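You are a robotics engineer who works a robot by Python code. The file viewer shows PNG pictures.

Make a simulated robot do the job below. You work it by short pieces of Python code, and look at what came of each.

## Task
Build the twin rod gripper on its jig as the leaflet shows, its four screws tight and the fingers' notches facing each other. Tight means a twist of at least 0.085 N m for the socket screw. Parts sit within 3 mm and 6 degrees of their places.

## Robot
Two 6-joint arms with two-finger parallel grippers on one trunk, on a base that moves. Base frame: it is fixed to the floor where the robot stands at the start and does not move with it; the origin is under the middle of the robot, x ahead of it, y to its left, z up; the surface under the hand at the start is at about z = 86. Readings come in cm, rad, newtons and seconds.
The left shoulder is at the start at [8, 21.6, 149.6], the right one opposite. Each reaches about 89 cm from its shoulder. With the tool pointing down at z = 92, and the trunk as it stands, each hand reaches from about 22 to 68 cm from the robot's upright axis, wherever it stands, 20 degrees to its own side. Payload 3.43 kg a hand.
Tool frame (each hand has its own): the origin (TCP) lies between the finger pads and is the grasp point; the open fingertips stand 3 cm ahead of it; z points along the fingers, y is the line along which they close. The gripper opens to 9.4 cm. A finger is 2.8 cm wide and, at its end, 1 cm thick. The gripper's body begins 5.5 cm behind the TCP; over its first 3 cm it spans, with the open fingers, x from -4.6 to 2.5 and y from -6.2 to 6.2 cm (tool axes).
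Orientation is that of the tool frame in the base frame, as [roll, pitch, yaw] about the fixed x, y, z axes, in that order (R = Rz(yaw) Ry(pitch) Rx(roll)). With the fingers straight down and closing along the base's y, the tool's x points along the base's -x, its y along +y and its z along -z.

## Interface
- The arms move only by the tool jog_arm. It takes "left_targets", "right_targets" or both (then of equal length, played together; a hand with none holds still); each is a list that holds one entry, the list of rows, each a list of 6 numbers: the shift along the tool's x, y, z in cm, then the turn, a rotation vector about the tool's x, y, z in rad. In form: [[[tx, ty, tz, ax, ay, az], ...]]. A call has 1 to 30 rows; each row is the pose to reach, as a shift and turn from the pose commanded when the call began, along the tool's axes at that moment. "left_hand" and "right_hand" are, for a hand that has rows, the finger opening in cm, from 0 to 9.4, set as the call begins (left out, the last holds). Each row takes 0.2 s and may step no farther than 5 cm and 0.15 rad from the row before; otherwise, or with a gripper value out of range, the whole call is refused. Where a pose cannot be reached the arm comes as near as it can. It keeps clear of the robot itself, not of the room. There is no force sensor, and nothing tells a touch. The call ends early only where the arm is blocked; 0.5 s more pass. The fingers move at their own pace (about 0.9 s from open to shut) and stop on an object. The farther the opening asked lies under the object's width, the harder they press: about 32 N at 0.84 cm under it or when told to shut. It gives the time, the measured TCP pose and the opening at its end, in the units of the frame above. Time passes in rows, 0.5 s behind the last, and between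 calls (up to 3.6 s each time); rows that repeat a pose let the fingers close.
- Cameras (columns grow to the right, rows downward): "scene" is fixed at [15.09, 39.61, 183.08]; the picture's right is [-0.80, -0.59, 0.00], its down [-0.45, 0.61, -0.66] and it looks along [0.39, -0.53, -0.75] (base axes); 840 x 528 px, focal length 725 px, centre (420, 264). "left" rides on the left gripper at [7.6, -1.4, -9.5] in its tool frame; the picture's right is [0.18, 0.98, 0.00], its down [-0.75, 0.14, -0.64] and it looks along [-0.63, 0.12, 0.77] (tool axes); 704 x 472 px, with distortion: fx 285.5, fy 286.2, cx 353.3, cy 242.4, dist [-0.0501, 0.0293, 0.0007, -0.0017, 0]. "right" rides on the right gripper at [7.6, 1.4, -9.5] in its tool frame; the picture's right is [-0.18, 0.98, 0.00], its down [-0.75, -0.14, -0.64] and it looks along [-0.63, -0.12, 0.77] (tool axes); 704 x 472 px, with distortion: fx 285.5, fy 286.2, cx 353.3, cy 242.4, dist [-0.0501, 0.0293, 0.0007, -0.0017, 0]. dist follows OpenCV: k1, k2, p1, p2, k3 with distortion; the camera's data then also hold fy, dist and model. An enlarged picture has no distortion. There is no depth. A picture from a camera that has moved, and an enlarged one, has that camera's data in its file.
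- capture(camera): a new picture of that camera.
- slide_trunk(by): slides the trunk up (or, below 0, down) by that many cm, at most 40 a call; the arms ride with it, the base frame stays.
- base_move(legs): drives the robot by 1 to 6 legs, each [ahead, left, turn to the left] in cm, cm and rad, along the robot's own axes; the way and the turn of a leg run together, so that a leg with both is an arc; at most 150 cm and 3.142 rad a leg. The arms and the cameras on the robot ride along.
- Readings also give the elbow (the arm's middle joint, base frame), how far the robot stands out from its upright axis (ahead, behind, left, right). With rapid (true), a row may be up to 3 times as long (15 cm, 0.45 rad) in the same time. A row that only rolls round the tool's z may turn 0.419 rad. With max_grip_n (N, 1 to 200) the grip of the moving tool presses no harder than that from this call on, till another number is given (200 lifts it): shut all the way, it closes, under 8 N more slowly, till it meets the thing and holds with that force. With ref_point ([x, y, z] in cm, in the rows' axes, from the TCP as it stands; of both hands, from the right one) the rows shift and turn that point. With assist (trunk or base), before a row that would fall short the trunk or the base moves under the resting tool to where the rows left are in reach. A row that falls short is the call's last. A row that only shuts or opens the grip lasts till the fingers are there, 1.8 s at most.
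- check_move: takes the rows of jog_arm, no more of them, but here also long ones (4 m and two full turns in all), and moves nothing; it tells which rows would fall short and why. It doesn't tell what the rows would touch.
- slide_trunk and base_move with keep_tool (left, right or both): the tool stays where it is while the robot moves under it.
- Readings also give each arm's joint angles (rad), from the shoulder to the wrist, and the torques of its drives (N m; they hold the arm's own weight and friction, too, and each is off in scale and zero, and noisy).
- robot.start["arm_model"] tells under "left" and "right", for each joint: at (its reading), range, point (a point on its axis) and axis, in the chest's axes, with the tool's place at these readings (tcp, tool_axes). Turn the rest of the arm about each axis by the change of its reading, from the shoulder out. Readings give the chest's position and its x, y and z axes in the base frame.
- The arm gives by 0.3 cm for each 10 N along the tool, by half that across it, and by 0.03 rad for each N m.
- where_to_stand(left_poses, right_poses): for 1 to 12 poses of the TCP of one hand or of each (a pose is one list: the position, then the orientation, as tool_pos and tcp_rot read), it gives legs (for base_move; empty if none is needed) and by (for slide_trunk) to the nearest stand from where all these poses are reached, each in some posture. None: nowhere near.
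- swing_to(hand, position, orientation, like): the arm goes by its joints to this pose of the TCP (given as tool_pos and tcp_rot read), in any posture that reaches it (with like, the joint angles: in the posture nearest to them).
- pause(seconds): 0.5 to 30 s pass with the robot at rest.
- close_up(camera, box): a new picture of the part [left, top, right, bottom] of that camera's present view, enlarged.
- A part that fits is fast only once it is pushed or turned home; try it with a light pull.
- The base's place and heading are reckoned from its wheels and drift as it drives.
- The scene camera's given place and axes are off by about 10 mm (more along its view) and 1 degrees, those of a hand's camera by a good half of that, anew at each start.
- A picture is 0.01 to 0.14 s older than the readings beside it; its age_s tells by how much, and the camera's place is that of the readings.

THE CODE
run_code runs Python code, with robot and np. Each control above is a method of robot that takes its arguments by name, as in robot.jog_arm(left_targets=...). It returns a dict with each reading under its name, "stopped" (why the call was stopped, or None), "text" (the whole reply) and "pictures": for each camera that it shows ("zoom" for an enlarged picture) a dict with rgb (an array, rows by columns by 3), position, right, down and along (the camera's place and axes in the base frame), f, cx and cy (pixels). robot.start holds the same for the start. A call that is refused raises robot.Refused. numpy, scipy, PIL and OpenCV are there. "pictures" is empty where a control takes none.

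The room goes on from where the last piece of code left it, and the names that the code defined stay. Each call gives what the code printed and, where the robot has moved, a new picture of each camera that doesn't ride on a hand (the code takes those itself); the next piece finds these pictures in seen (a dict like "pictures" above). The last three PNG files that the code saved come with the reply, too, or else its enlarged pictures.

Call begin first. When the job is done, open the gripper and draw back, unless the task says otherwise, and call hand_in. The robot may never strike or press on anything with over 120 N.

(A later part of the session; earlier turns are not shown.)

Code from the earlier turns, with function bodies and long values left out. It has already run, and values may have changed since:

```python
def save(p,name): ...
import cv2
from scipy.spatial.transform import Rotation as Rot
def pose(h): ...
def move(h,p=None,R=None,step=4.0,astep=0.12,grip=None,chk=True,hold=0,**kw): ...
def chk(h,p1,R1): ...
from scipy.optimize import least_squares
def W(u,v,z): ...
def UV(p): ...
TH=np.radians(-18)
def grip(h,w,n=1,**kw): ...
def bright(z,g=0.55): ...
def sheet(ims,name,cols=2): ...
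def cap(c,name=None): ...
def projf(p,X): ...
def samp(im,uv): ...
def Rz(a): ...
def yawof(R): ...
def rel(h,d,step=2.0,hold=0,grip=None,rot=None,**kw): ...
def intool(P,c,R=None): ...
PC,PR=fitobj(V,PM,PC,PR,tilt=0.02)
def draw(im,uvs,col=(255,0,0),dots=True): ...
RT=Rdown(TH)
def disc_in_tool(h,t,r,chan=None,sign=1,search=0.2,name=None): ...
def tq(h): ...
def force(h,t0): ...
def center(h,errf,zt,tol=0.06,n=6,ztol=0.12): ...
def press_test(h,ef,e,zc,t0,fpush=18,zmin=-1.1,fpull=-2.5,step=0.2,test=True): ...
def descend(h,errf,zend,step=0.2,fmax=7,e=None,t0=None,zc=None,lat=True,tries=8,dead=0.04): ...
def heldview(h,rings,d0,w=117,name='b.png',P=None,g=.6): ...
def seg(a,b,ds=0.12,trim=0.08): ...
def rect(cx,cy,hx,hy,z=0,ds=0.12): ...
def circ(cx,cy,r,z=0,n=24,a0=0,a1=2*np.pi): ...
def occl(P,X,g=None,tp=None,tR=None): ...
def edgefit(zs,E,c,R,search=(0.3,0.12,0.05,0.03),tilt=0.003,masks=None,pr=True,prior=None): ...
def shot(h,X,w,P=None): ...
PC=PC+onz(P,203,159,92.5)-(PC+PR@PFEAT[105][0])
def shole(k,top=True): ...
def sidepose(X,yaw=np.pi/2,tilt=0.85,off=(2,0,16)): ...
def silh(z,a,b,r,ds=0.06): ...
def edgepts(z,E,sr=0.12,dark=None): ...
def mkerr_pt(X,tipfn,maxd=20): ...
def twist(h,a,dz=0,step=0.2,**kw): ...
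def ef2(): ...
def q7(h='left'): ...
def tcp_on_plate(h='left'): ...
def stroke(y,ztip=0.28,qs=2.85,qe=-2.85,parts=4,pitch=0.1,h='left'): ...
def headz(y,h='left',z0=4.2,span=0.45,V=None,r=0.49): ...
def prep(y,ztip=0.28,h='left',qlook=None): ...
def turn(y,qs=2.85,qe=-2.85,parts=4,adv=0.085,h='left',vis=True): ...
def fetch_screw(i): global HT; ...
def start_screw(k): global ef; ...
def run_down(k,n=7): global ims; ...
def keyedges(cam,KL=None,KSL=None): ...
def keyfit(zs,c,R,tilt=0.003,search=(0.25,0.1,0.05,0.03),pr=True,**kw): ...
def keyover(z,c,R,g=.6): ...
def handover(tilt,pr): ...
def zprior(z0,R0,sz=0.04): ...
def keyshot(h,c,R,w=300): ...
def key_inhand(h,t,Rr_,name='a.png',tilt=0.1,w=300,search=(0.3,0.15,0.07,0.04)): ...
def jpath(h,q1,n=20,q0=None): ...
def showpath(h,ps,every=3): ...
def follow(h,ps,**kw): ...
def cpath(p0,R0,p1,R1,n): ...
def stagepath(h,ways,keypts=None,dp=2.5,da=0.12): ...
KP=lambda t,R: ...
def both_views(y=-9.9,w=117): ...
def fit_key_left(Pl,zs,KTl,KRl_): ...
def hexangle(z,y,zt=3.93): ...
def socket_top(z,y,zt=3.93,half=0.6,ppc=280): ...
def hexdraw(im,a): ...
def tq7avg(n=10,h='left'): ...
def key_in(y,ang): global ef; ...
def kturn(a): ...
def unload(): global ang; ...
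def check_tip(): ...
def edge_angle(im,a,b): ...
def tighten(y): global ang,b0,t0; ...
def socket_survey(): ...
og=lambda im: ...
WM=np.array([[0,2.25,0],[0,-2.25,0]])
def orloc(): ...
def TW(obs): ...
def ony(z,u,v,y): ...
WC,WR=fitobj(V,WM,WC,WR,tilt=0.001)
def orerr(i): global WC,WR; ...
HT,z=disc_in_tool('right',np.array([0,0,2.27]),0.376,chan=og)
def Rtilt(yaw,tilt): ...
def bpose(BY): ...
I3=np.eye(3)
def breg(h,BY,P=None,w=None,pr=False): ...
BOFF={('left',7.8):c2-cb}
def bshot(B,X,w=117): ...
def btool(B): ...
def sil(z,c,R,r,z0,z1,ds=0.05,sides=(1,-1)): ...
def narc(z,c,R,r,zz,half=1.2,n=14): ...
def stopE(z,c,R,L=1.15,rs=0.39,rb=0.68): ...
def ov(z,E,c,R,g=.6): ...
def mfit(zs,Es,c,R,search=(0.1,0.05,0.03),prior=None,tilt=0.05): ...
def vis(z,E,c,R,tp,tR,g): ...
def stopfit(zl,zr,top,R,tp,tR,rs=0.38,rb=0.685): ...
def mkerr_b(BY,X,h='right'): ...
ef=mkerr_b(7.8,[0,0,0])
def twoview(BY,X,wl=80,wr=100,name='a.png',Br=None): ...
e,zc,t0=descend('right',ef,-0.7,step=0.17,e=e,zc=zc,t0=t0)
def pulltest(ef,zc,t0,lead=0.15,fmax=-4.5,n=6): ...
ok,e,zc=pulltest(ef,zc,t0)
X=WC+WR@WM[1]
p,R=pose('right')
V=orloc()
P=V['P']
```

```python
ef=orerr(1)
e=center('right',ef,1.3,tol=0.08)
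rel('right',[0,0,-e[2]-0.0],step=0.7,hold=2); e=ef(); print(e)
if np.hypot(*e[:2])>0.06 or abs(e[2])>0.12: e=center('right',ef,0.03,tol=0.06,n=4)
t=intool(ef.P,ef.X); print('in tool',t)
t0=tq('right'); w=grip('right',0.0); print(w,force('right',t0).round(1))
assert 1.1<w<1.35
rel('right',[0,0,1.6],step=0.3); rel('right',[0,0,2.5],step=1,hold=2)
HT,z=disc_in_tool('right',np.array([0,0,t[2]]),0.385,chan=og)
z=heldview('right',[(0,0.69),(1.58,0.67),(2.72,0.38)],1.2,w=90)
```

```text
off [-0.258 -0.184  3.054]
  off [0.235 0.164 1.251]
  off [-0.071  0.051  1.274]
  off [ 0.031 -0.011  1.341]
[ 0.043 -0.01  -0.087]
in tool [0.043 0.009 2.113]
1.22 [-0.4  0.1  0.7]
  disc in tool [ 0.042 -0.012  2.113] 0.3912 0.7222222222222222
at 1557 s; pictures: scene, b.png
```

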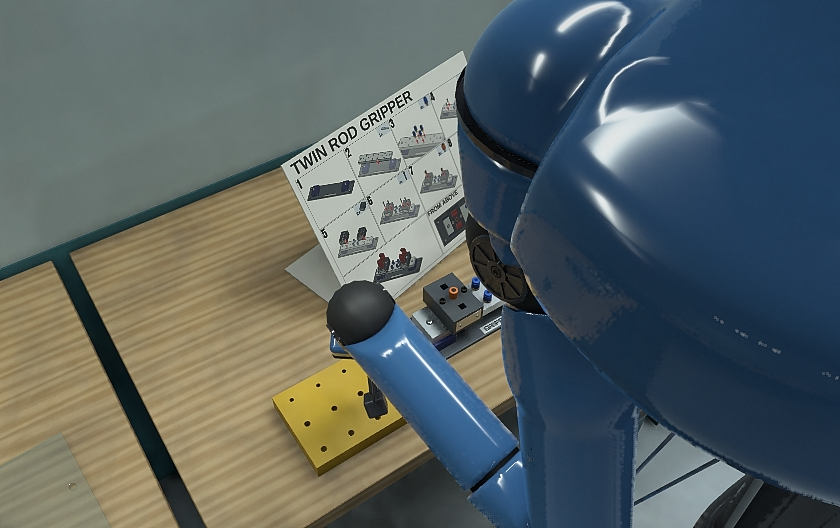

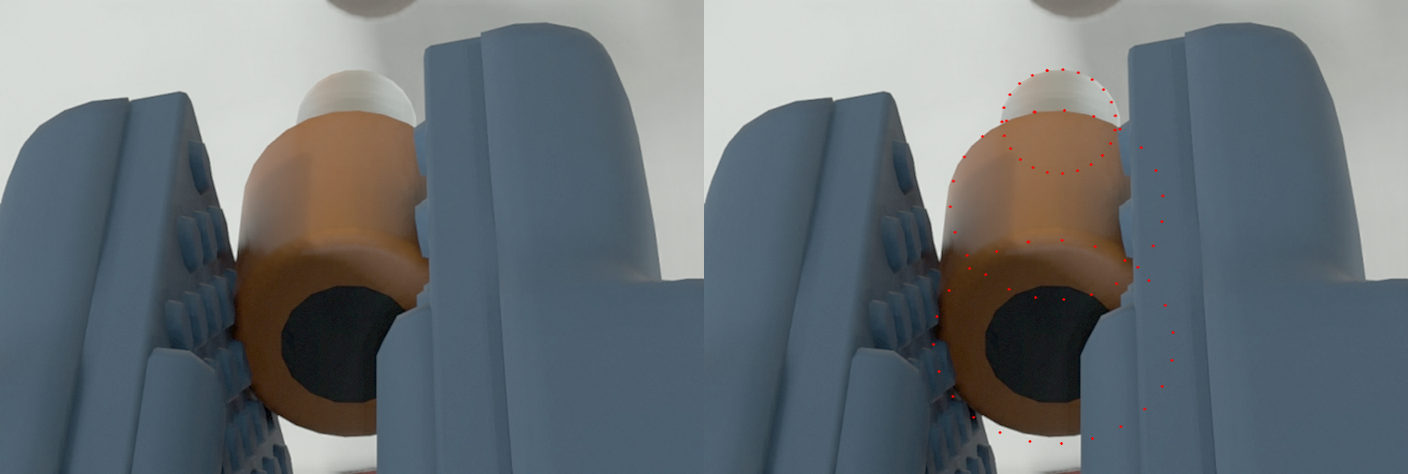

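```python
p,R=pose('right'); move('right',np.r_[p[:2],101.0],RT)
cb,Rb=bpose(-7.8); move('right',np.r_[cb[:2],101.0],RT)
c=chk('left',W(50,1,102),Rtilt(-45,28))
if 'every row' in c['text']: move('left',W(50,1,102),Rtilt(-45,28),hold=2)
BOFF['left',-7.8]=BOFF['left',7.8].copy()
TIP=HT+[0,0,2.8]; ef=mkerr_b(-7.8,[0,0,0])
e=center('right',ef,0.9,tol=0.12)
Bl,Br,zl,zr=twoview(-7.8,[0,0,1.6]); print(Bl['q'],Bl['n'],Br['q'],Br['n'])
tp,tR=btool(Br); top2,Rs,q,El,Er=stopfit(zl,zr,tp+tR@HT,I3,tp,tR)
print(top2,q,'axis',Rs[:,2],'tip',top2-2.8*Rs[:,2],'tool tip',tR.T@(top2-2.8*Rs[:,2]-tp))
sheet([ov(zl,El,top2,Rs),ov(zr,Er,top2,Rs)],'a.png'); save(Bl['P'],'b.png')
```

```text
every row is in reach
  off [-0.323 -0.019  2.184]
  off [ 0.168 -0.027  0.905]
  off [ 0.006 -0.045  0.935]
0.7932692307692307 165 0.8360655737704918 102
[-0.046 -0.04   3.833] 0.5643564356435643 axis [-0.016 -0.018  1.   ] tip [-0.001  0.011  1.034] tool tip [0.045 0.044 4.823]
at 1563 s; pictures: scene, a.png, b.png
```

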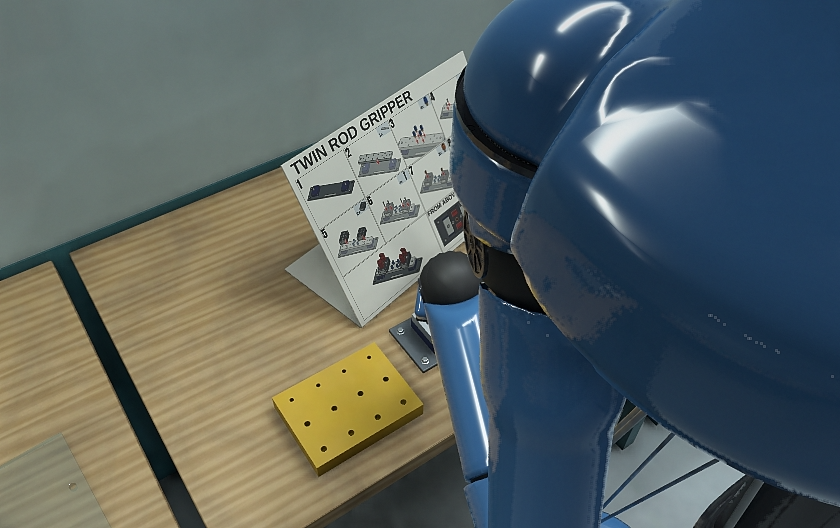

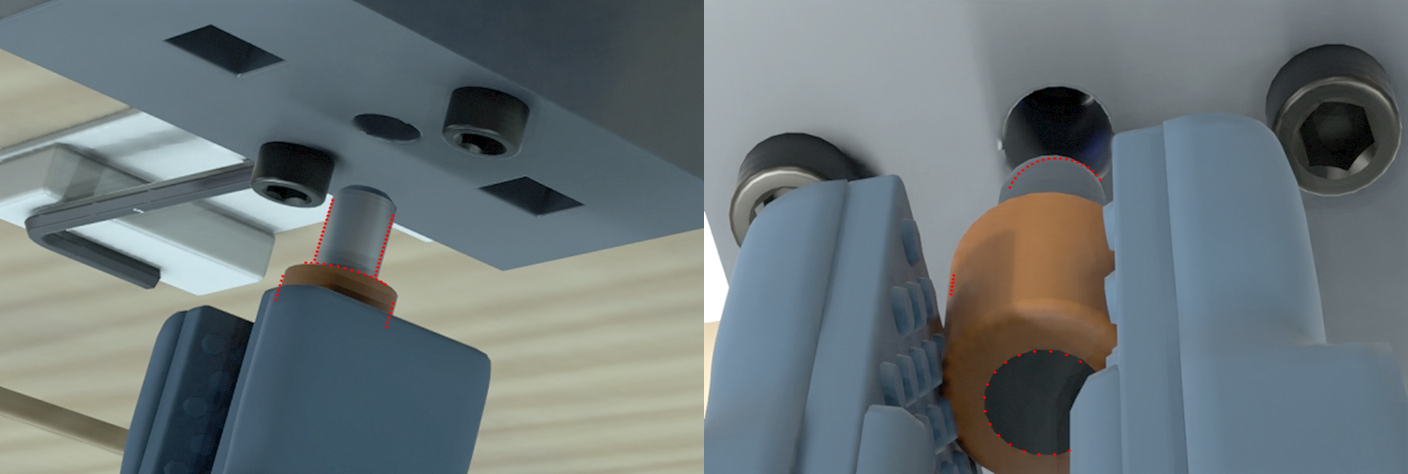

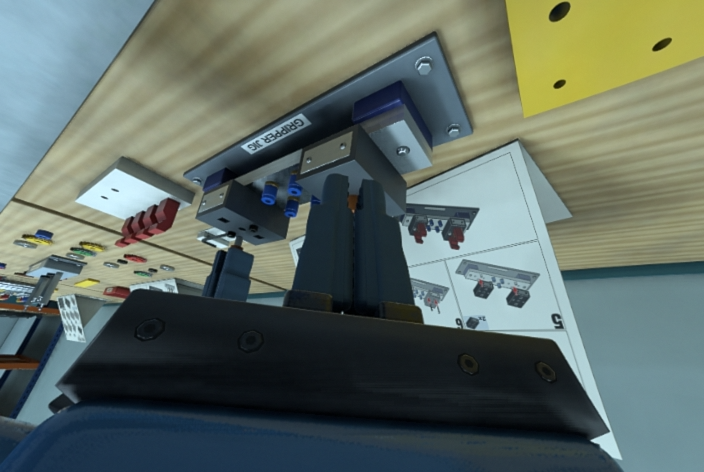

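```python
TIP=np.array([0.07,-0.005,4.83])
e,zc,t0=descend('right',ef,0.15,step=0.22)
if np.hypot(*e[:2])>0.07:
    e=center('right',ef,0.15,tol=0.07,n=4); zc=e[2]; t0=tq('right')
e,zc,t0=descend('right',ef,-0.8,step=0.17,e=e,zc=zc,t0=t0)
Bl,Br,zl,zr=twoview(-7.8,[0,0,0.8])
```

```text
cmd 0.81 [ 0.027 -0.036  0.802] lag -0.00 F [ 0.7 -0.5 -1. ]
  cmd 0.59 [ 0.071 -0.034  0.443] lag -0.14 F [ 1.1 -0.1 -1.8]
  cmd 0.37 [0.001 0.026 0.303] lag -0.06 F [ 0.2 -0.3  0.3]
  cmd 0.15 [0.017 0.023 0.147] lag -0.00 F [ 1.3 -0.3 -1.9]
  cmd -0.02 [-0.043  0.056 -0.014] lag 0.01 F [ 0.3 -0.4  0.1]
  cmd -0.19 [ 0.013  0.032 -0.208] lag -0.02 F [-0.8 -0.8 -2. ]
  cmd -0.36 [ 0.028  0.032 -0.475] lag -0.11 F [-0.2 -0.9 -2. ]
  cmd -0.53 [ 0.025  0.031 -0.596] lag -0.07 F [ 0.4 -0.6  0.1]
  cmd -0.70 [ 0.023  0.029 -0.853] lag -0.15 F [ 0.8 -0.3 -0.9]
  cmd -0.80 [ 0.023  0.03  -0.855] lag -0.06 F [ 0.9 -0.1 -1. ]
at 1570 s; pictures: scene, a.png
```

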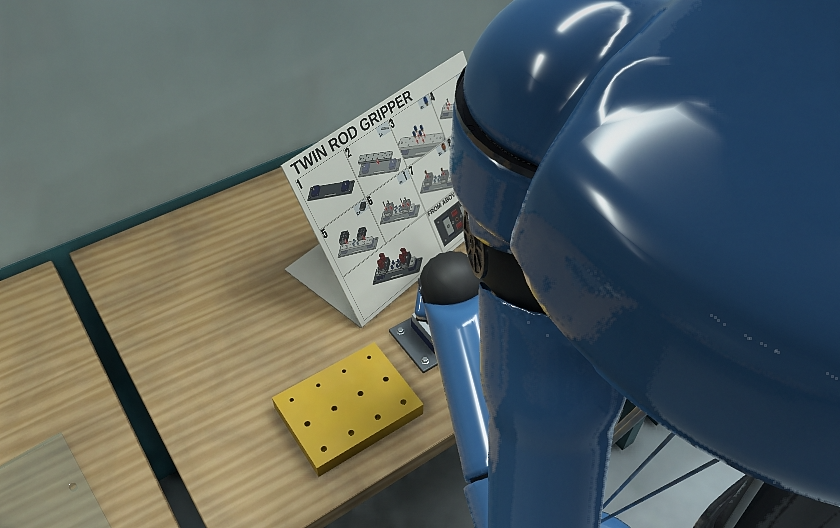

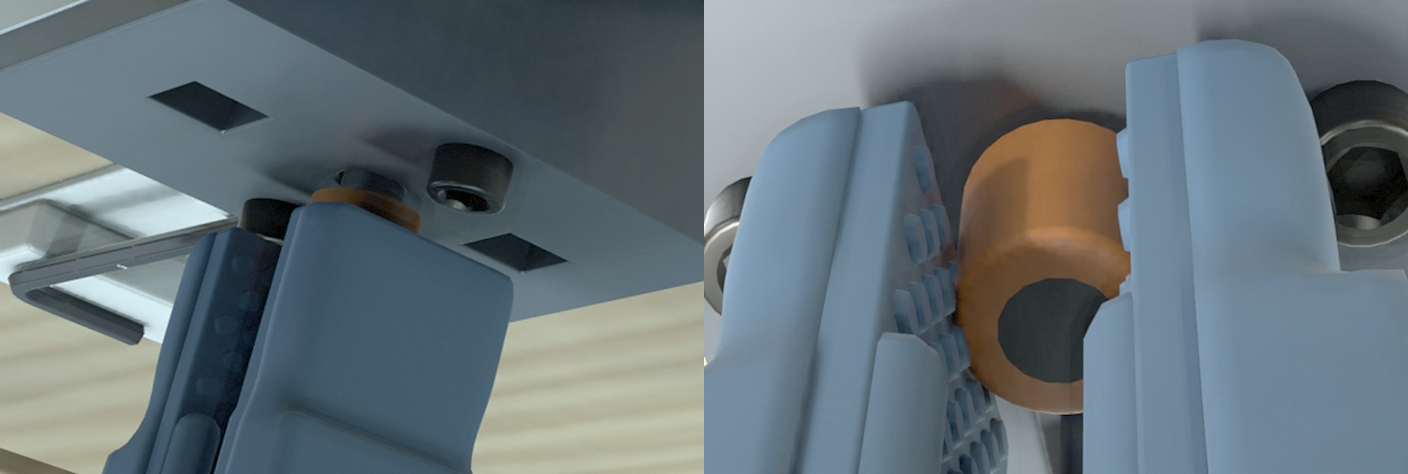

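```python
held,e,zc=press_test('right',ef,e,zc,t0,fpush=15,zmin=-1.95,fpull=-3.5,step=0.15)
Bl,Br,zl,zr=twoview(-7.8,[0,0,0.8])
_=disc_in_tool('right',HT,0.385,chan=og)
```

```text
push -0.95 [-0.039  0.037 -0.976] F [ 1.1 -1.8  0.5]
  push -1.10 [-0.042  0.04  -0.992] F [ 0.4 -0.9  0.5]
  push -1.25 [-0.008  0.029 -1.221] F [ 0.7 -1.1  0.6]
  push -1.40 [-0.004  0.006 -1.186] F [ 0.  -0.6  5.2]
  push -1.55 [-0.001  0.011 -1.189] F [ 0.  -1.2  8.6]
  push -1.70 [ 0.001  0.011 -1.187] F [ 0.4 -1.9 14.3]
  push -1.85 [ 0.002  0.013 -1.19 ] F [-1.8 -5.4 22.2]
  pull -1.22 [-0.     0.011 -1.185] F [ 1.4 -0.4 -2.2]
  pull -1.13 [-0.     0.016 -1.178] F [ 1.9  3.  -0.4]
  pull -1.04 [-0.001  0.016 -1.186] F [ 0.1  5.8 -4.7]
  rest [-0.001  0.019 -1.183] [-0.9  2.6  2.5]
HELD True
  disc in tool [ 0.025 -0.014  2.113] 0.3898 0.7222222222222222
at 1576 s; pictures: scene, a.png
```

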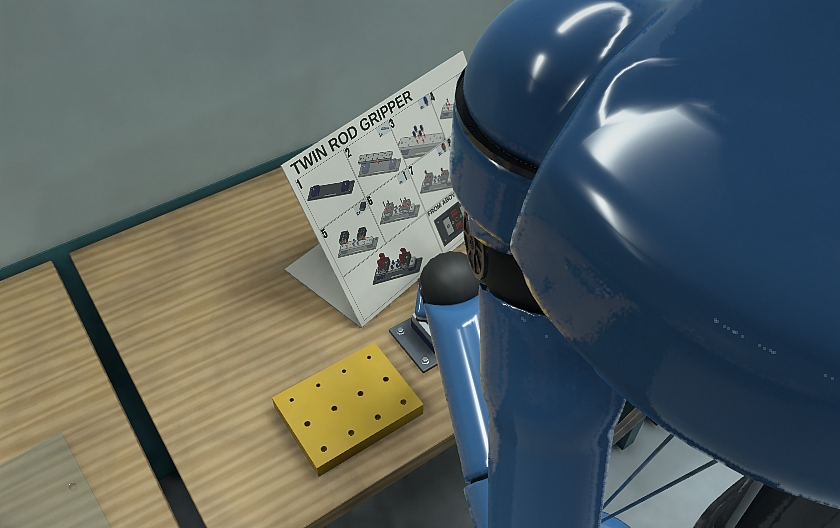

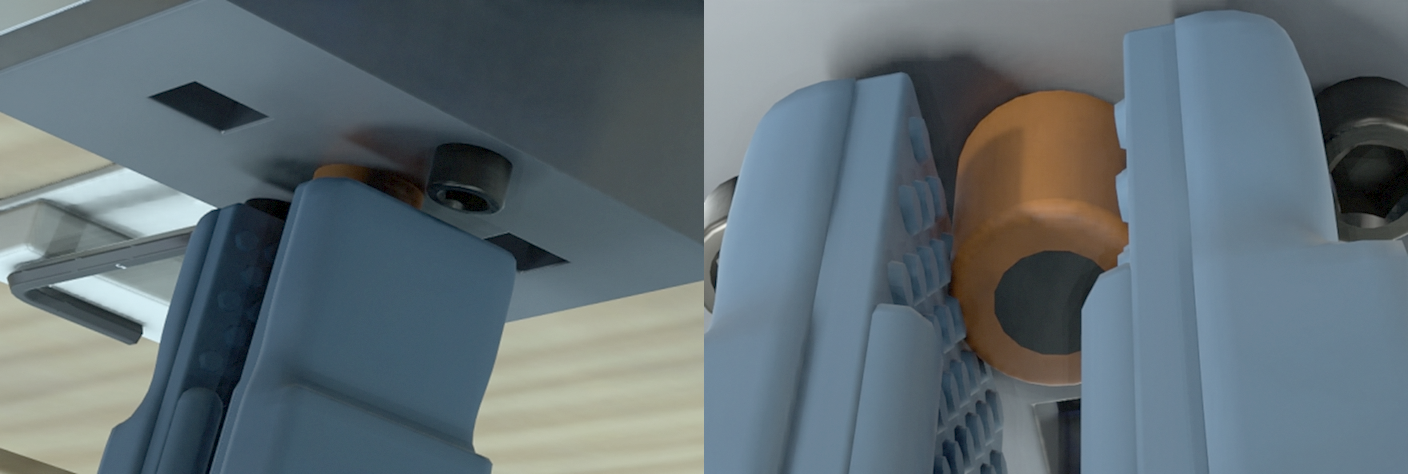

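```python
rel('right',[0,0,-0.15]); print(force('right',t0).round(1)); rel('right',[0,0,0.2])
grip('right',1.8); rel('right',[0,0,3.5],step=1)
Bl,Br,zl,zr=twoview(-7.8,[0,0,0.8],name='a.png')
PROF=np.array([(-0.9,0),(-0.9,2.28),(-0.07,3.3),(-0.9,4.32),(-0.9,5.03),(0.32,5.03),(0.9,4.15),(0.9,0)]); FW=1.3
def fingerE(prof=None,w=None,ds=0.1):
    prof=PROF if prof is None else prof; w=w or FW; E=[]
    for k,(x,z) in enumerate(prof):
        E.append(seg([x,-w,z],[x,w,z],ds)); x2,z2=prof[(k+1)%len(prof)]
        for s in(-1,1): E.append(seg([x,s*w,z],[x2,s*w,z2],ds))
    return np.vstack(E)
FY=[6.75,2.25,-2.25,-6.75]
def trayfinger(i): return WC+WR@np.array([5.6,FY[i],-1.6]),WR
c,R=trayfinger(0); print(UV(c))
p,_=pose('right'); move('right',np.r_[p[:2],101.5],RT,grip=9.4)
move('right',np.r_[c[:2],101.5]+W(0,-2,0),RT,hold=2)
P=cap('right'); save(P,'c.png'); z=shot('right',c+[0,0,2.5],160,P)
sheet([bright(z,.6),ov(z,fingerE(),c,R)],'b.png')
```

```text
[-0.6 -0.6 11.1]
[ 53.885 -36.391  87.975]
at 1582 s; pictures: scene, a.png, c.png, b.png
```

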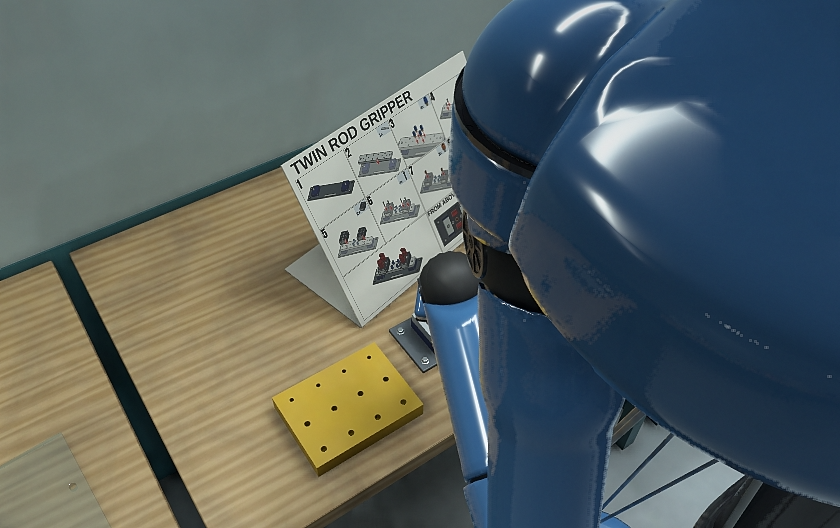

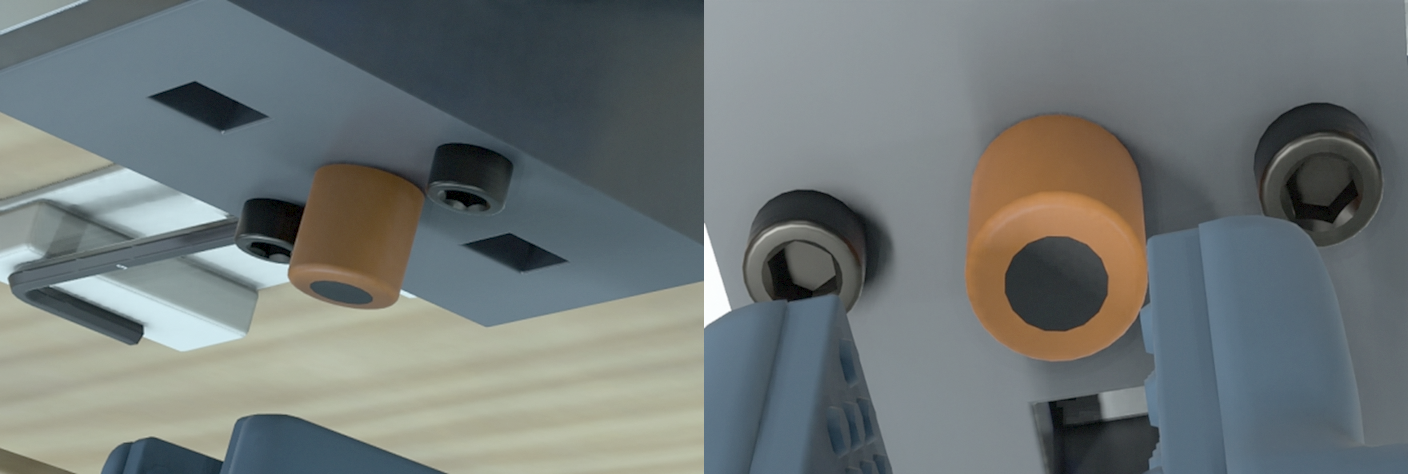

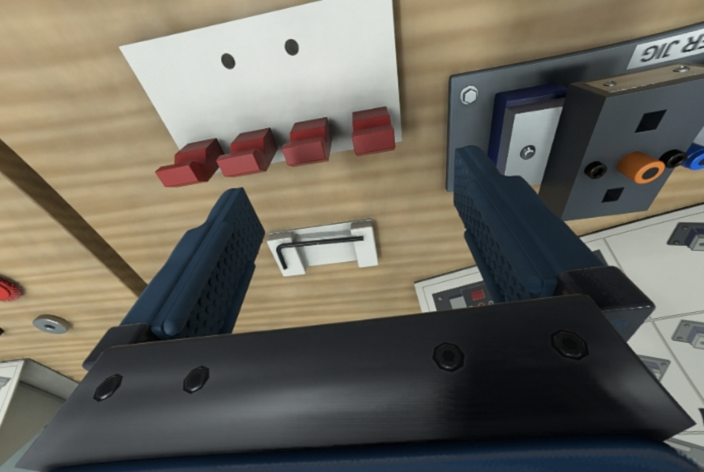

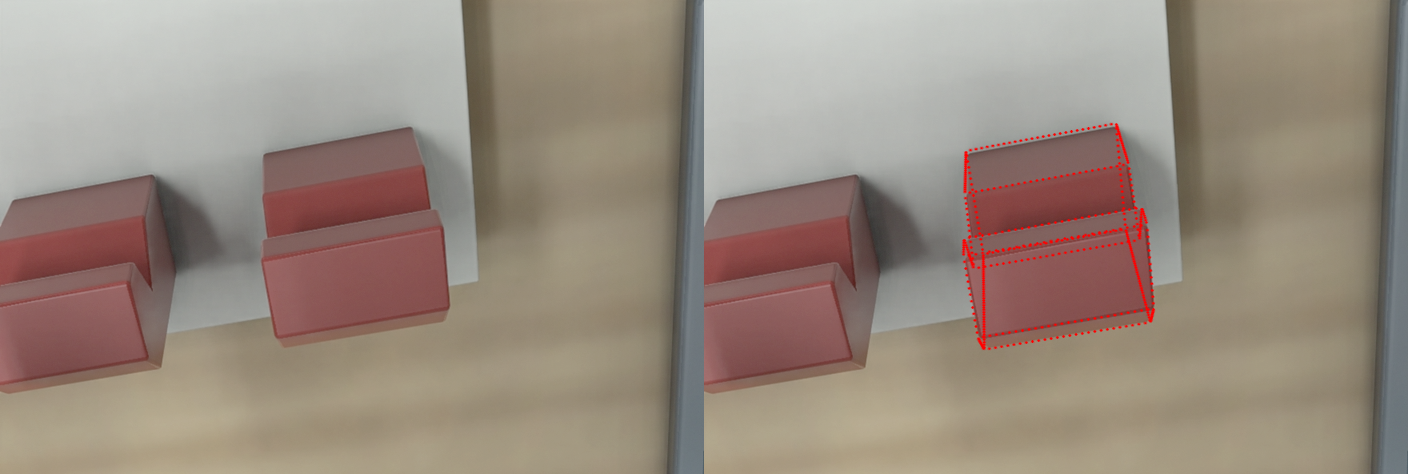

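```python
_m=np.zeros((800,300),np.uint8); cv2.fillPoly(_m,[np.round((PROF+[1.5,2.0])*100).astype(np.int32)],1); _m=cv2.erode(_m,np.ones((3,3),np.uint8))
TEN=dict(x=0.0,h=0.5,L=1.2)
def infinger(Q,ten=False):
    i=np.round((Q[...,2]+2)*100).astype(int); j=np.round((Q[...,0]+1.5)*100).astype(int); ok=(i>=0)&(i<800)&(j>=0)&(j<300)&(np.abs(Q[...,1])<FW-0.01)
    m=ok&(_m[np.clip(i,0,799),np.clip(j,0,299)]>0)
    if ten: m|=(np.abs(Q[...,0]-TEN['x'])<TEN['h']-0.01)&(np.abs(Q[...,1])<TEN['h']-0.01)&(Q[...,2]<0.02)&(Q[...,2]>-TEN['L']+0.01)
    return m
def fhid(z,X,c,R,ten=False):
    o=R.T@(z['position']-c); Xf=(X-c)@R; d=o-Xf; d/=np.linalg.norm(d,axis=1)[:,None]; t=np.r_[np.arange(0.03,2,0.03),np.arange(2,14,0.08)]
    return infinger(Xf[:,None]+t[None,:,None]*d[:,None],ten).any(1)
FE=fingerE()
LEFT=[0,1,2,3]
def trayfit(P=None,i=None,pr=True):
    global WC,WR
    P=P or cap('right'); cs=[trayfinger(k)[0] for k in LEFT]
    z=shot('right',np.mean(cs,0)+[0,0,2.5],330,P)
    Es=[FE+np.r_[5.6,FY[k],-1.6,0,0,0] for k in LEFT]+[circ(0,y,0.43,-1.6) for y in (2.25,-2.25)]
    Es+=[rect(2.8,0,4.75,9.0,-1.6,0.25)]
    E=np.vstack(Es)
    def mk(z,X,c,R):
        m=np.ones(len(X),bool)
        for k in LEFT: m&=~fhid(z,X,c+R@np.array([5.6,FY[k],-1.6]),R)
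        return m
    c,R,q,n=edgefit([z],E,WC,WR,search=(0.3,0.12,0.06,0.04),tilt=0.001,masks=mk,pr=pr)
    if q>0.4: WC,WR=c,R
    X=c+E[:,:3]@R.T; trayfit.im=draw(bright(z,.6),[projf(z,X[mk(z,X,c,R)&~occl(z,X,z['g'])])])
    return P
def onefit(i,P,pr=True):
    c0,R0=trayfinger(i); z=shot('right',c0+[0,0,3],150,P)
    def mk(z,X,c,R):
        m=~fhid(z,X,c,R)
        for k in LEFT:
            if k!=i: m&=~fhid(z,X,*trayfinger(k))
        return m
    pri=lambda c,R:np.r_[(c[2]-c0[2])/0.01,(c-c0)[:2]/0.3,R[:2,2]/0.001]
    c,R,q,n=edgefit([z],FE,c0,R0,search=(0.12,0.06,0.04),masks=mk,pr=pr,prior=pri)
    X=c+FE[:,:3]@R.T; onefit.im=draw(bright(z,.6),[projf(z,X[mk(z,X,c,R)&~occl(z,X,z['g'])])])
    return c,R
P=trayfit(); c,R=onefit(0,P); im0=trayfit.im
RG=Rz(yawof(R)-TH)@RT if abs(yawof(R))>0.2 else None
print(yawof(R),yawof(RT),TH)
sheet([im0,onefit.im],'a.png')
```

```text
edge [ 48.111 -43.014  89.6  ] rpy [-0.26 -0.06 -1.49] inl 597/1442 med mm 0.206
  edge [ 53.901 -36.378  87.959] rpy [ 0.03  0.01 -1.2 ] inl 154/276 med mm 0.135
-0.335107418079982 2.827433388230814 -0.3141592653589793
at 1582 s; pictures: a.png
```

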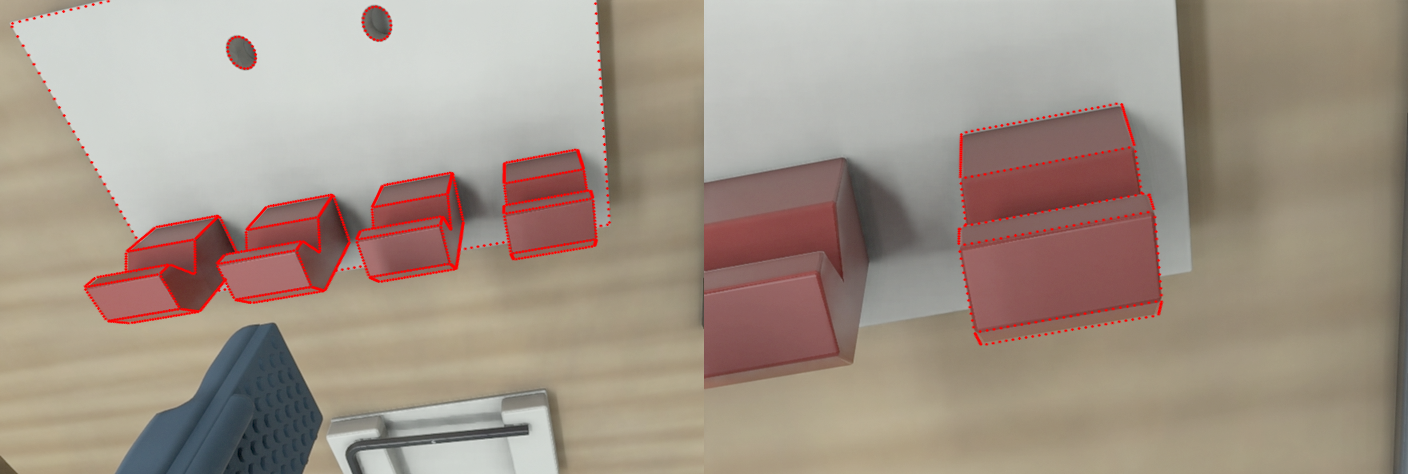

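```python
DT=np.diag([-1.,1,-1]); GZ=5.03+1.55
def flat(R): return Rz(yawof(R))
for BY in(7.8,-7.8):
    for x in(2.4,-2.4):
        cb,Rb=bpose(BY); p=cb+Rb@np.array([x,0,9.2]); print(BY,x,UV(p),end=' '); chk('right',p,flat(Rb)@DT)
RG=flat(R)@DT
move('right',c+[0,0,GZ+3.0],RG,grip=3.3,hold=4)
def fgerr(i):
    def f():
        P=trayfit(pr=False); c,R=onefit(i,P,pr=False); f.P,f.c,f.R=P,c,R
        f.yaw=np.degrees((yawof(P['tR']@DT)-yawof(R)+np.pi/2)%np.pi-np.pi/2)
        return UV(P['tp']-(c+[0,0,GZ]))
    return f
ef=fgerr(0); e=center('right',ef,1.8,tol=0.08); print(ef.yaw)
sheet([trayfit.im,onefit.im],'a.png')
```

```text
7.8 2.4 [ 60.294  -5.405 103.249] every row is in reach
7.8 -2.4 [ 55.496  -5.295 103.248] every row is in reach
-7.8 2.4 [ 59.811 -21.014 103.256] every row is in reach
-7.8 -2.4 [ 55.013 -20.881 103.256] right hand would fall short: row 4 (row 4: joint 5 at its end (1 is at the shoulder); short by 4.1 cm and 0.017 rad; no clear posture reaches the last pose from here; it does with the base 10.0 cm ahead and 0.0 to the left; it does with the tool turned by [0.244, -0.087, 0.0] rad about the base axes; with assist the robot looks for a place from which the rows are in reach)
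  off [-0.071 -0.375  2.885]
  off [ 0.122 -0.026  1.905]
  off [-0.016 -0.047  1.782]
0.8978314844022373
at 1585 s; pictures: scene, a.png
```

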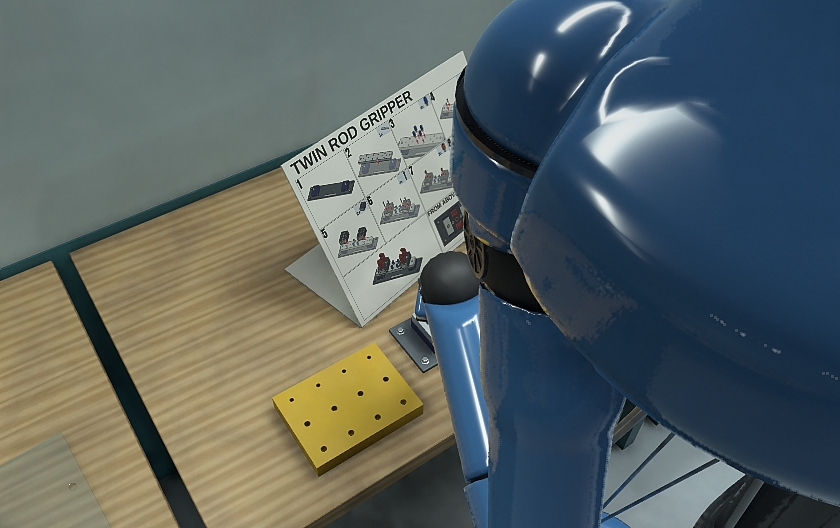

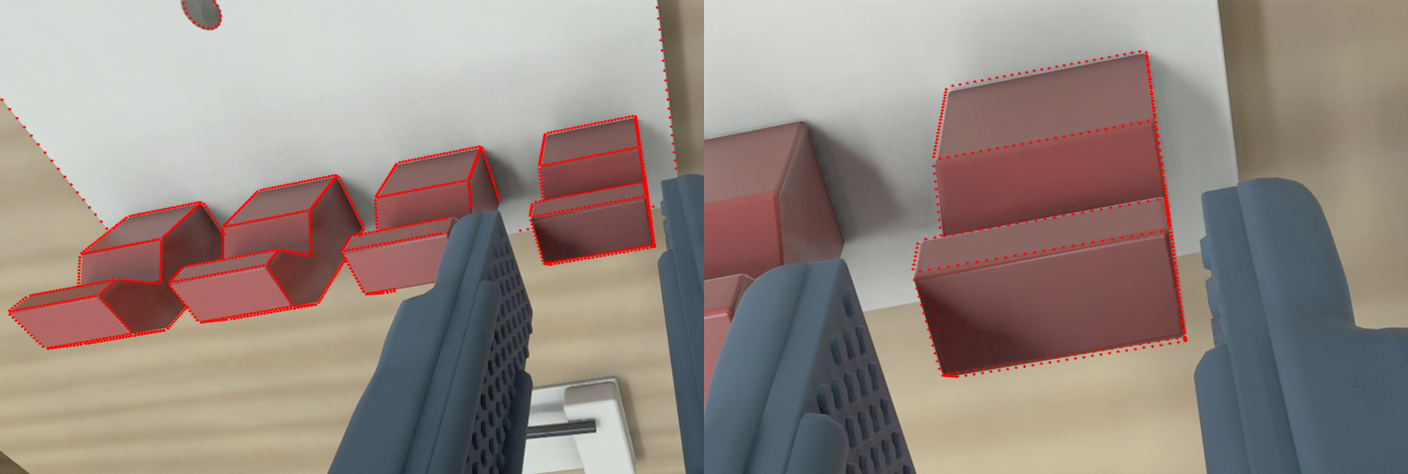

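```python
t0=tq('right'); rel('right',[0,0,-e[2]],step=0.6,hold=2); e=ef(); print(e,ef.yaw,force('right',t0).round(1))
if abs(e[1])>0.06 or abs(e[0])>0.1 or abs(e[2])>0.12: e=center('right',ef,0.0,tol=0.07,n=3)
tF,RF=intool(ef.P,ef.c,ef.R); print(tF)
t0=tq('right'); w=grip('right',0.0); print(w,force('right',t0).round(1)); assert 2.3<w<2.7
for d in (0.4,0.6,0.8):
    rel('right',[0,0,d],step=0.3); print(force('right',t0).round(1))
rel('right',[0,0,1.5],step=1,hold=2)
P=cap('right'); c=P['tp']+P['tR']@tF; R=P['tR']@RF
z=shot('right',c+[0,0,1.5],130,P); sheet([bright(z,.6),ov(z,FE[~fhid(z,c+FE[:,:3]@R.T,c,R)],c,R)],'a.png')
zl=shot('left',c+[0,0,1],90); save(zl,'b.png')
```

```text
[-0.064 -0.025  0.157] 1.6548221620184045 [ 0.7 -0.4 -0.5]
  off [-0.063 -0.025  0.155]
  off [-0.011  0.038 -0.077]
[-0.031 -0.029  6.503]
2.46 [-0.9 -0.   0.4]
[-0.3 -0.5 -1.1]
[-0.8  0.1 -0.2]
[-0.4 -0.3 -1.9]
at 1591 s; pictures: scene, a.png, b.png
```

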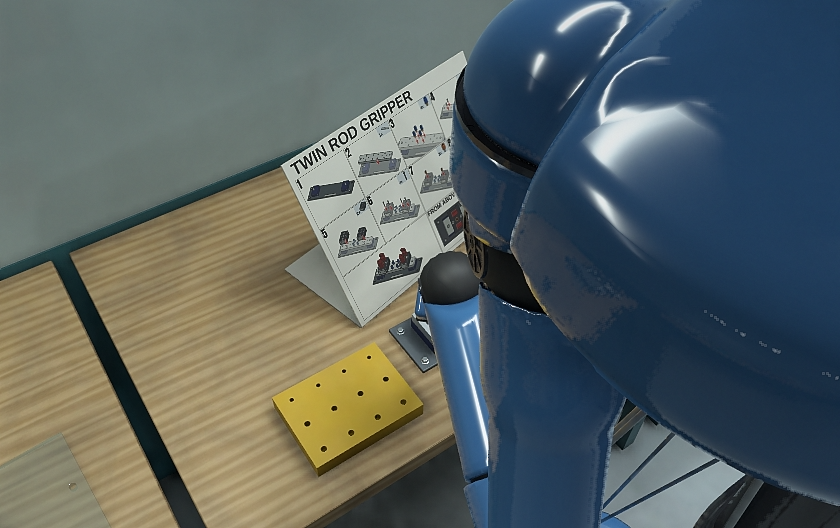

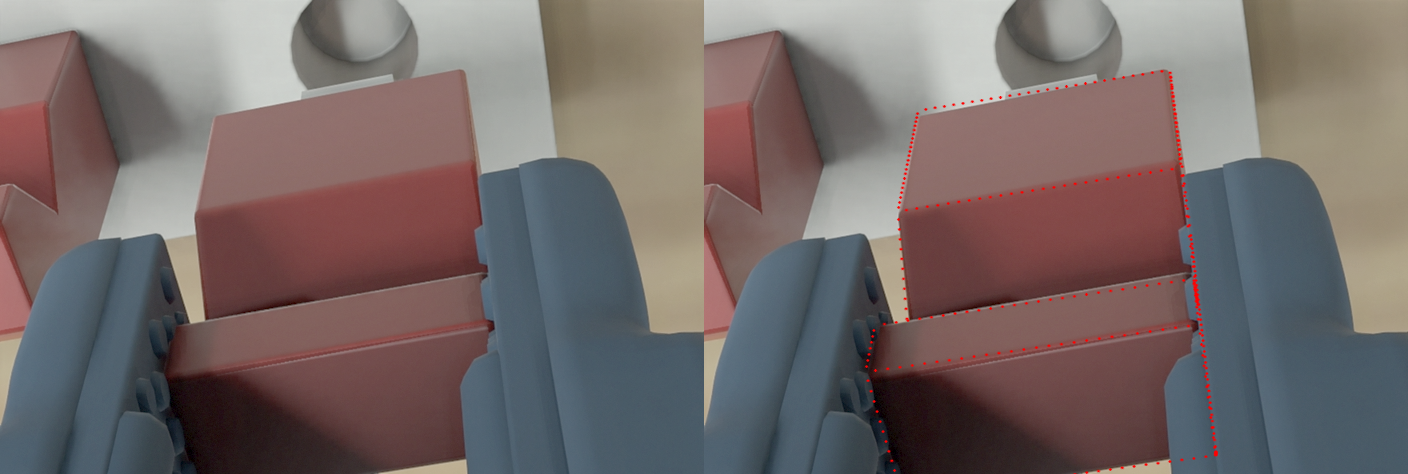

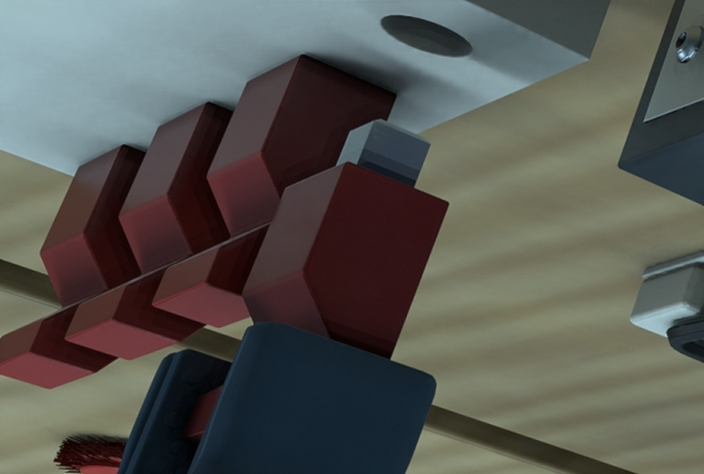

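```python
move('left',W(52,13,101.0),Rtilt(-40,24))
ZT=103.0
def rowpt(x,y,z=None): 
    p=PC+PR@np.array([x,y,0]); return np.r_[p[:2],ZT if z is None else z]
RB=lambda BY:flat(bpose(BY)[1])@DT
p,R=pose('right'); move('right',np.r_[p[:2],99.5],R)
ways=[rowpt(2.45,-20,100.5),rowpt(2.45,-19),rowpt(2.45,-7.8),rowpt(2.45,7.8)]
for wpt in ways:
    c=chk('right',wpt,RB(7.8))
    if 'every row' not in c['text']: break
    r=move('right',wpt,RB(7.8),step=3); print(UV(pose('right')[0]),r['stopped'])
Bl,Br,zl,zr=twoview(7.8,[2.4,0,2.0],wl=100,wr=130); print(Bl['q'],Bl['n'],Br['q'],Br['n'])
```

```text
every row is in reach
[ 59.616 -33.098 100.53 ] None
every row is in reach
[ 59.574 -32.354 102.8  ] None
every row is in reach
[ 59.889 -21.222 102.92 ] None
every row is in reach
[ 60.515  -5.383 103.43 ] None
0.7596153846153846 158 0.7657142857142857 134
at 1598 s; pictures: scene, a.png
```

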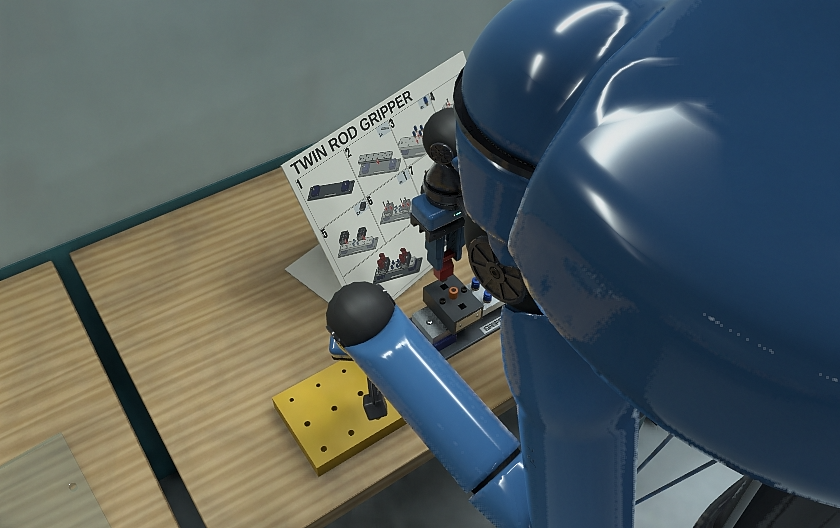

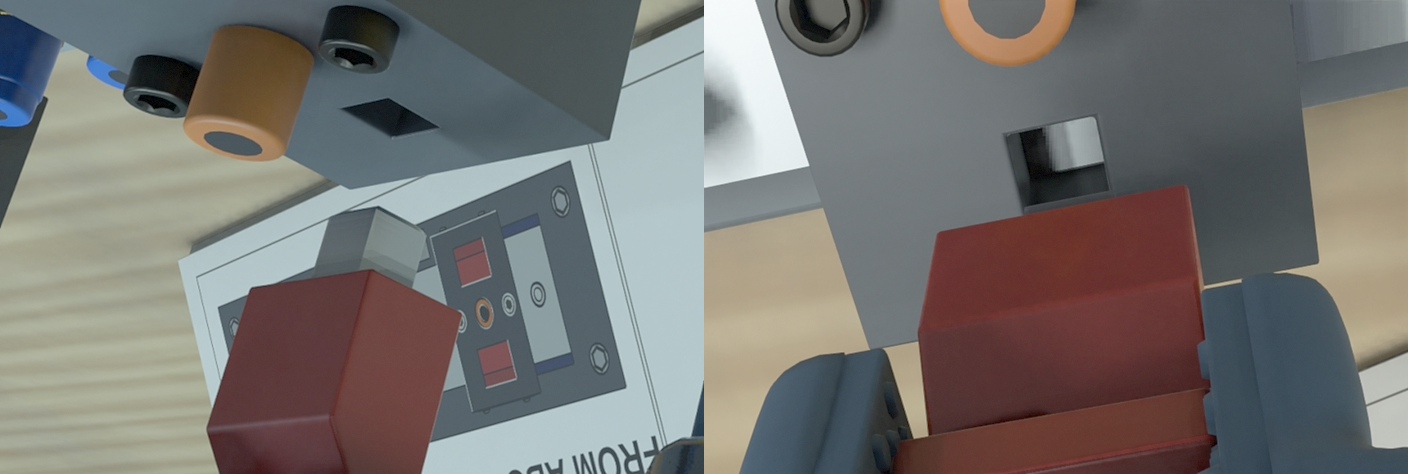

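```python
def tenE(ds=0.06):
    h,L,x=TEN['h'],TEN['L'],TEN['x']; E=[]; C=[(x-h,-h),(x+h,-h),(x+h,h),(x-h,h)]
    for k in range(4):
        a,b=C[k],C[(k+1)%4]; E+=[seg([*a,-0.02],[*a,-L],ds,0.1),seg([*a,-L],[*b,-L],ds,0.08)]
    return np.vstack(E)
def fvis(z,E,c,R,tp,tR,g=2.55):
    X=c+E[:,:3]@R.T; return E[~fhid(z,X,c,R,True)&~occl(dict(z,h='right'),X,g,tp,tR)]
def heldfit(zl,zr,c,R,tp,tR,E=None,search=(0.15,0.08,0.04),prior=None):
    E=np.vstack([FE,tenE()]) if E is None else E
    for it in range(2):
        Es=[fvis(z,E,c,R,tp,tR) for z in (zl,zr)]
        c,R,q,n=mfit([zl,zr],Es,c,R,search=search if it==0 else search[-2:],prior=prior)
    return c,R,q,Es
rpy=lambda R:np.degrees(Rot.from_matrix(R).as_euler('xyz')).round(2)
tp,tR=btool(Br); c0=tp+tR@tF; R0=tR@DT
zl=bshot(Bl,c0+[0,0,1.0],95); zr=bshot(Br,c0+[0,0,2.5],130)
c,R,q,Es=heldfit(zl,zr,c0,R0,tp,tR,E=FE)
print(c0,c,q,rpy(R),rpy(R0))
E=np.vstack([FE,tenE()])
sheet([ov(z,fvis(z,E,c,R,tp,tR),c,R) for z in (zl,zr)],'a.png')
```

```text
[2.614 0.193 2.836] [2.619 0.221 2.869] 0.579088471849866 [ 0.33 -0.79 -0.44] [ 0.18 -0.06 -0.35]
at 1598 s; pictures: a.png
```

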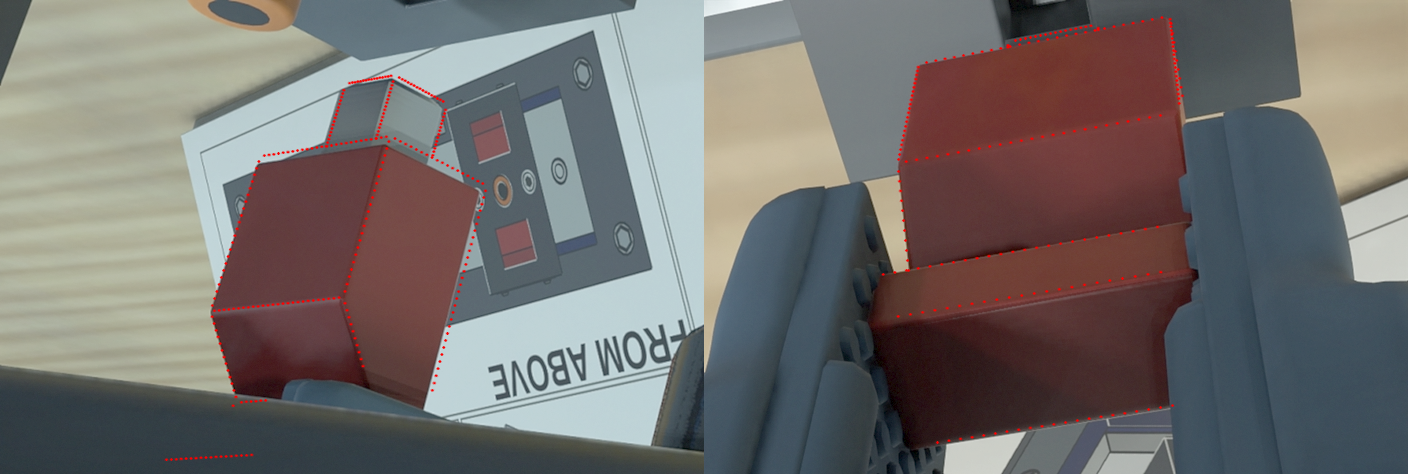

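```python
def segn(a,b,n,trim=0.07):
    a,b=np.array(a,float),np.array(b,float); L=np.linalg.norm(b-a); t=(b-a)/L; s=np.linspace(trim,L-trim,n)
    return np.c_[a+s[:,None]*t,np.tile(t,(n,1))]
def fmodel(p):
    d,w,z1,xv,zv,z2,zt,xt,zc,h,L,tx=p
    pr=[(-d,0),(-d,z1),(xv,zv),(-d,z2),(-d,zt),(xt,zt),(d,zc),(d,0)]; N=[24,14,14,8,12,10,40,18]; E=[]
    for k,(x,z) in enumerate(pr):
        E.append(segn([x,-w,z],[x,w,z],26)); x2,z2_=pr[(k+1)%8]
        for s in(-1,1): E.append(segn([x,s*w,z],[x2,s*w,z2_],N[k]))
    C=[(tx-h,-h),(tx+h,-h),(tx+h,h),(tx-h,h)]
    for k in range(4):
        a,b=C[k],C[(k+1)%4]; E+=[segn([*a,0],[*a,-L],18,0.12),segn([*a,-L],[*b,-L],14,0.1)]
    return np.vstack(E),np.array(pr)
def setmodel(p):
    global PROF,FW,_m,FE,FA,FP
    FP=np.array(p); FA,PROF=fmodel(p); FW=p[1]; TEN.update(h=p[9],L=p[10],x=p[11]); FE=fingerE()
    _m=np.zeros((800,300),np.uint8); cv2.fillPoly(_m,[np.round((PROF+[1.5,2.0])*100).astype(np.int32)],1); _m=cv2.erode(_m,np.ones((3,3),np.uint8))
def corr(z,E,c,R,sr,ok):
    g=cv2.GaussianBlur(np.log(z['rgb'].astype(np.float32)+10),(0,0),1.0); gx,gy=cv2.Sobel(g,cv2.CV_32F,1,0,ksize=3)/8,cv2.Sobel(g,cv2.CV_32F,0,1,ksize=3)/8
    X=c+E[:,:3]@R.T; uv=projf(z,X); t=projf(z,X+0.01*E[:,3:]@R.T)-uv; t/=np.linalg.norm(t,axis=1)[:,None]+1e-9; n=np.c_[-t[:,1],t[:,0]]
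    H,Wd=gx.shape[:2]; ok=ok&(uv[:,0]>6)&(uv[:,0]<Wd-6)&(uv[:,1]>6)&(uv[:,1]<H-6)
    ppc=z['f']/np.mean((X[ok]-z['position'])@z['along']); m=max(2.5,sr*ppc); s=np.arange(-m,m+.01,0.25); Q=uv[ok][:,None]+s[None,:,None]*n[ok][:,None]
    d=np.linalg.norm(samp(gx,Q)*n[ok][:,0,None,None]+samp(gy,Q)*n[ok][:,1,None,None],axis=2)
    j=(d*np.exp(-0.5*(s/m)**2)).argmax(1); dm=d[np.arange(len(j)),j]; good=(j>0)&(j<len(s)-1)&(dm>0.012)
    return z,np.where(ok)[0][good],Q[np.arange(len(j)),j][good],n[ok][good],ppc
def fmask(z,E,c,R,tp,tR,g=2.55):
    X=c+E[:,:3]@R.T; m=~fhid(z,X,c,R,True)&~occl(dict(z,h='right'),X,g,tp,tR)
    if z.get('h')=='left': m&=~occl(z,X,z['g'])
    return m
p0=np.array([0.89,1.29,2.2,-0.07,3.2,4.2,4.95,0.32,4.07,0.5,1.25,0.0]); sp=np.array([.03,.02,.1,.05,.05,.1,.1,.1,.1,.03,.1,.05])
def modelfit(zs,c,R,tp,tR,p,search=(0.12,0.06,0.04,0.03),Rp=None):
    x=np.r_[c,0,0,0,p]; po=lambda x:(x[:3],Rot.from_rotvec(x[3:6]).as_matrix()@R)
    for sr in search:
        setmodel(x[6:]); c1,R1=po(x); obs=[corr(z,FA,c1,R1,sr,fmask(z,FA,c1,R1,tp,tR)) for z in zs]
        def f(x):
            E=fmodel(x[6:])[0]; c1,R1=po(x); r=np.concatenate([((projf(z,c1+E[i,:3]@R1.T)-q)*n).sum(1)/ppc/0.01 for z,i,q,n,ppc in obs]); f.r=r
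            sc=max(0.8,sr*20); r=np.sign(r)*sc*np.sqrt(np.log1p((r/sc)**2))
            return np.r_[r,(x[6:]-p0)/sp*2,x[3]/0.002,x[4]/0.004,x[5]/0.004]
        x=least_squares(f,x).x
    f(x); setmodel(x[6:]); print('inl',(np.abs(f.r)<1.5).mean(),len(f.r)); return po(x)+(x[6:],)
c,R,p=modelfit([zl,zr],c0+[0,0,0.12],R0,tp,tR,p0); print(c,rpy(R),p)
sheet([ov(z,FA[fmask(z,FA,c,R,tp,tR)],c,R) for z in (zl,zr)],'a.png')
```

```text
inl 0.956140350877193 342
[2.542 0.231 3.   ] [ 0.23 -0.21 -0.31] [ 0.869  1.293  2.121 -0.085  3.211  4.174  5.056  0.252  4.07   0.499  1.261  0.023]
at 1598 s; pictures: a.png
```

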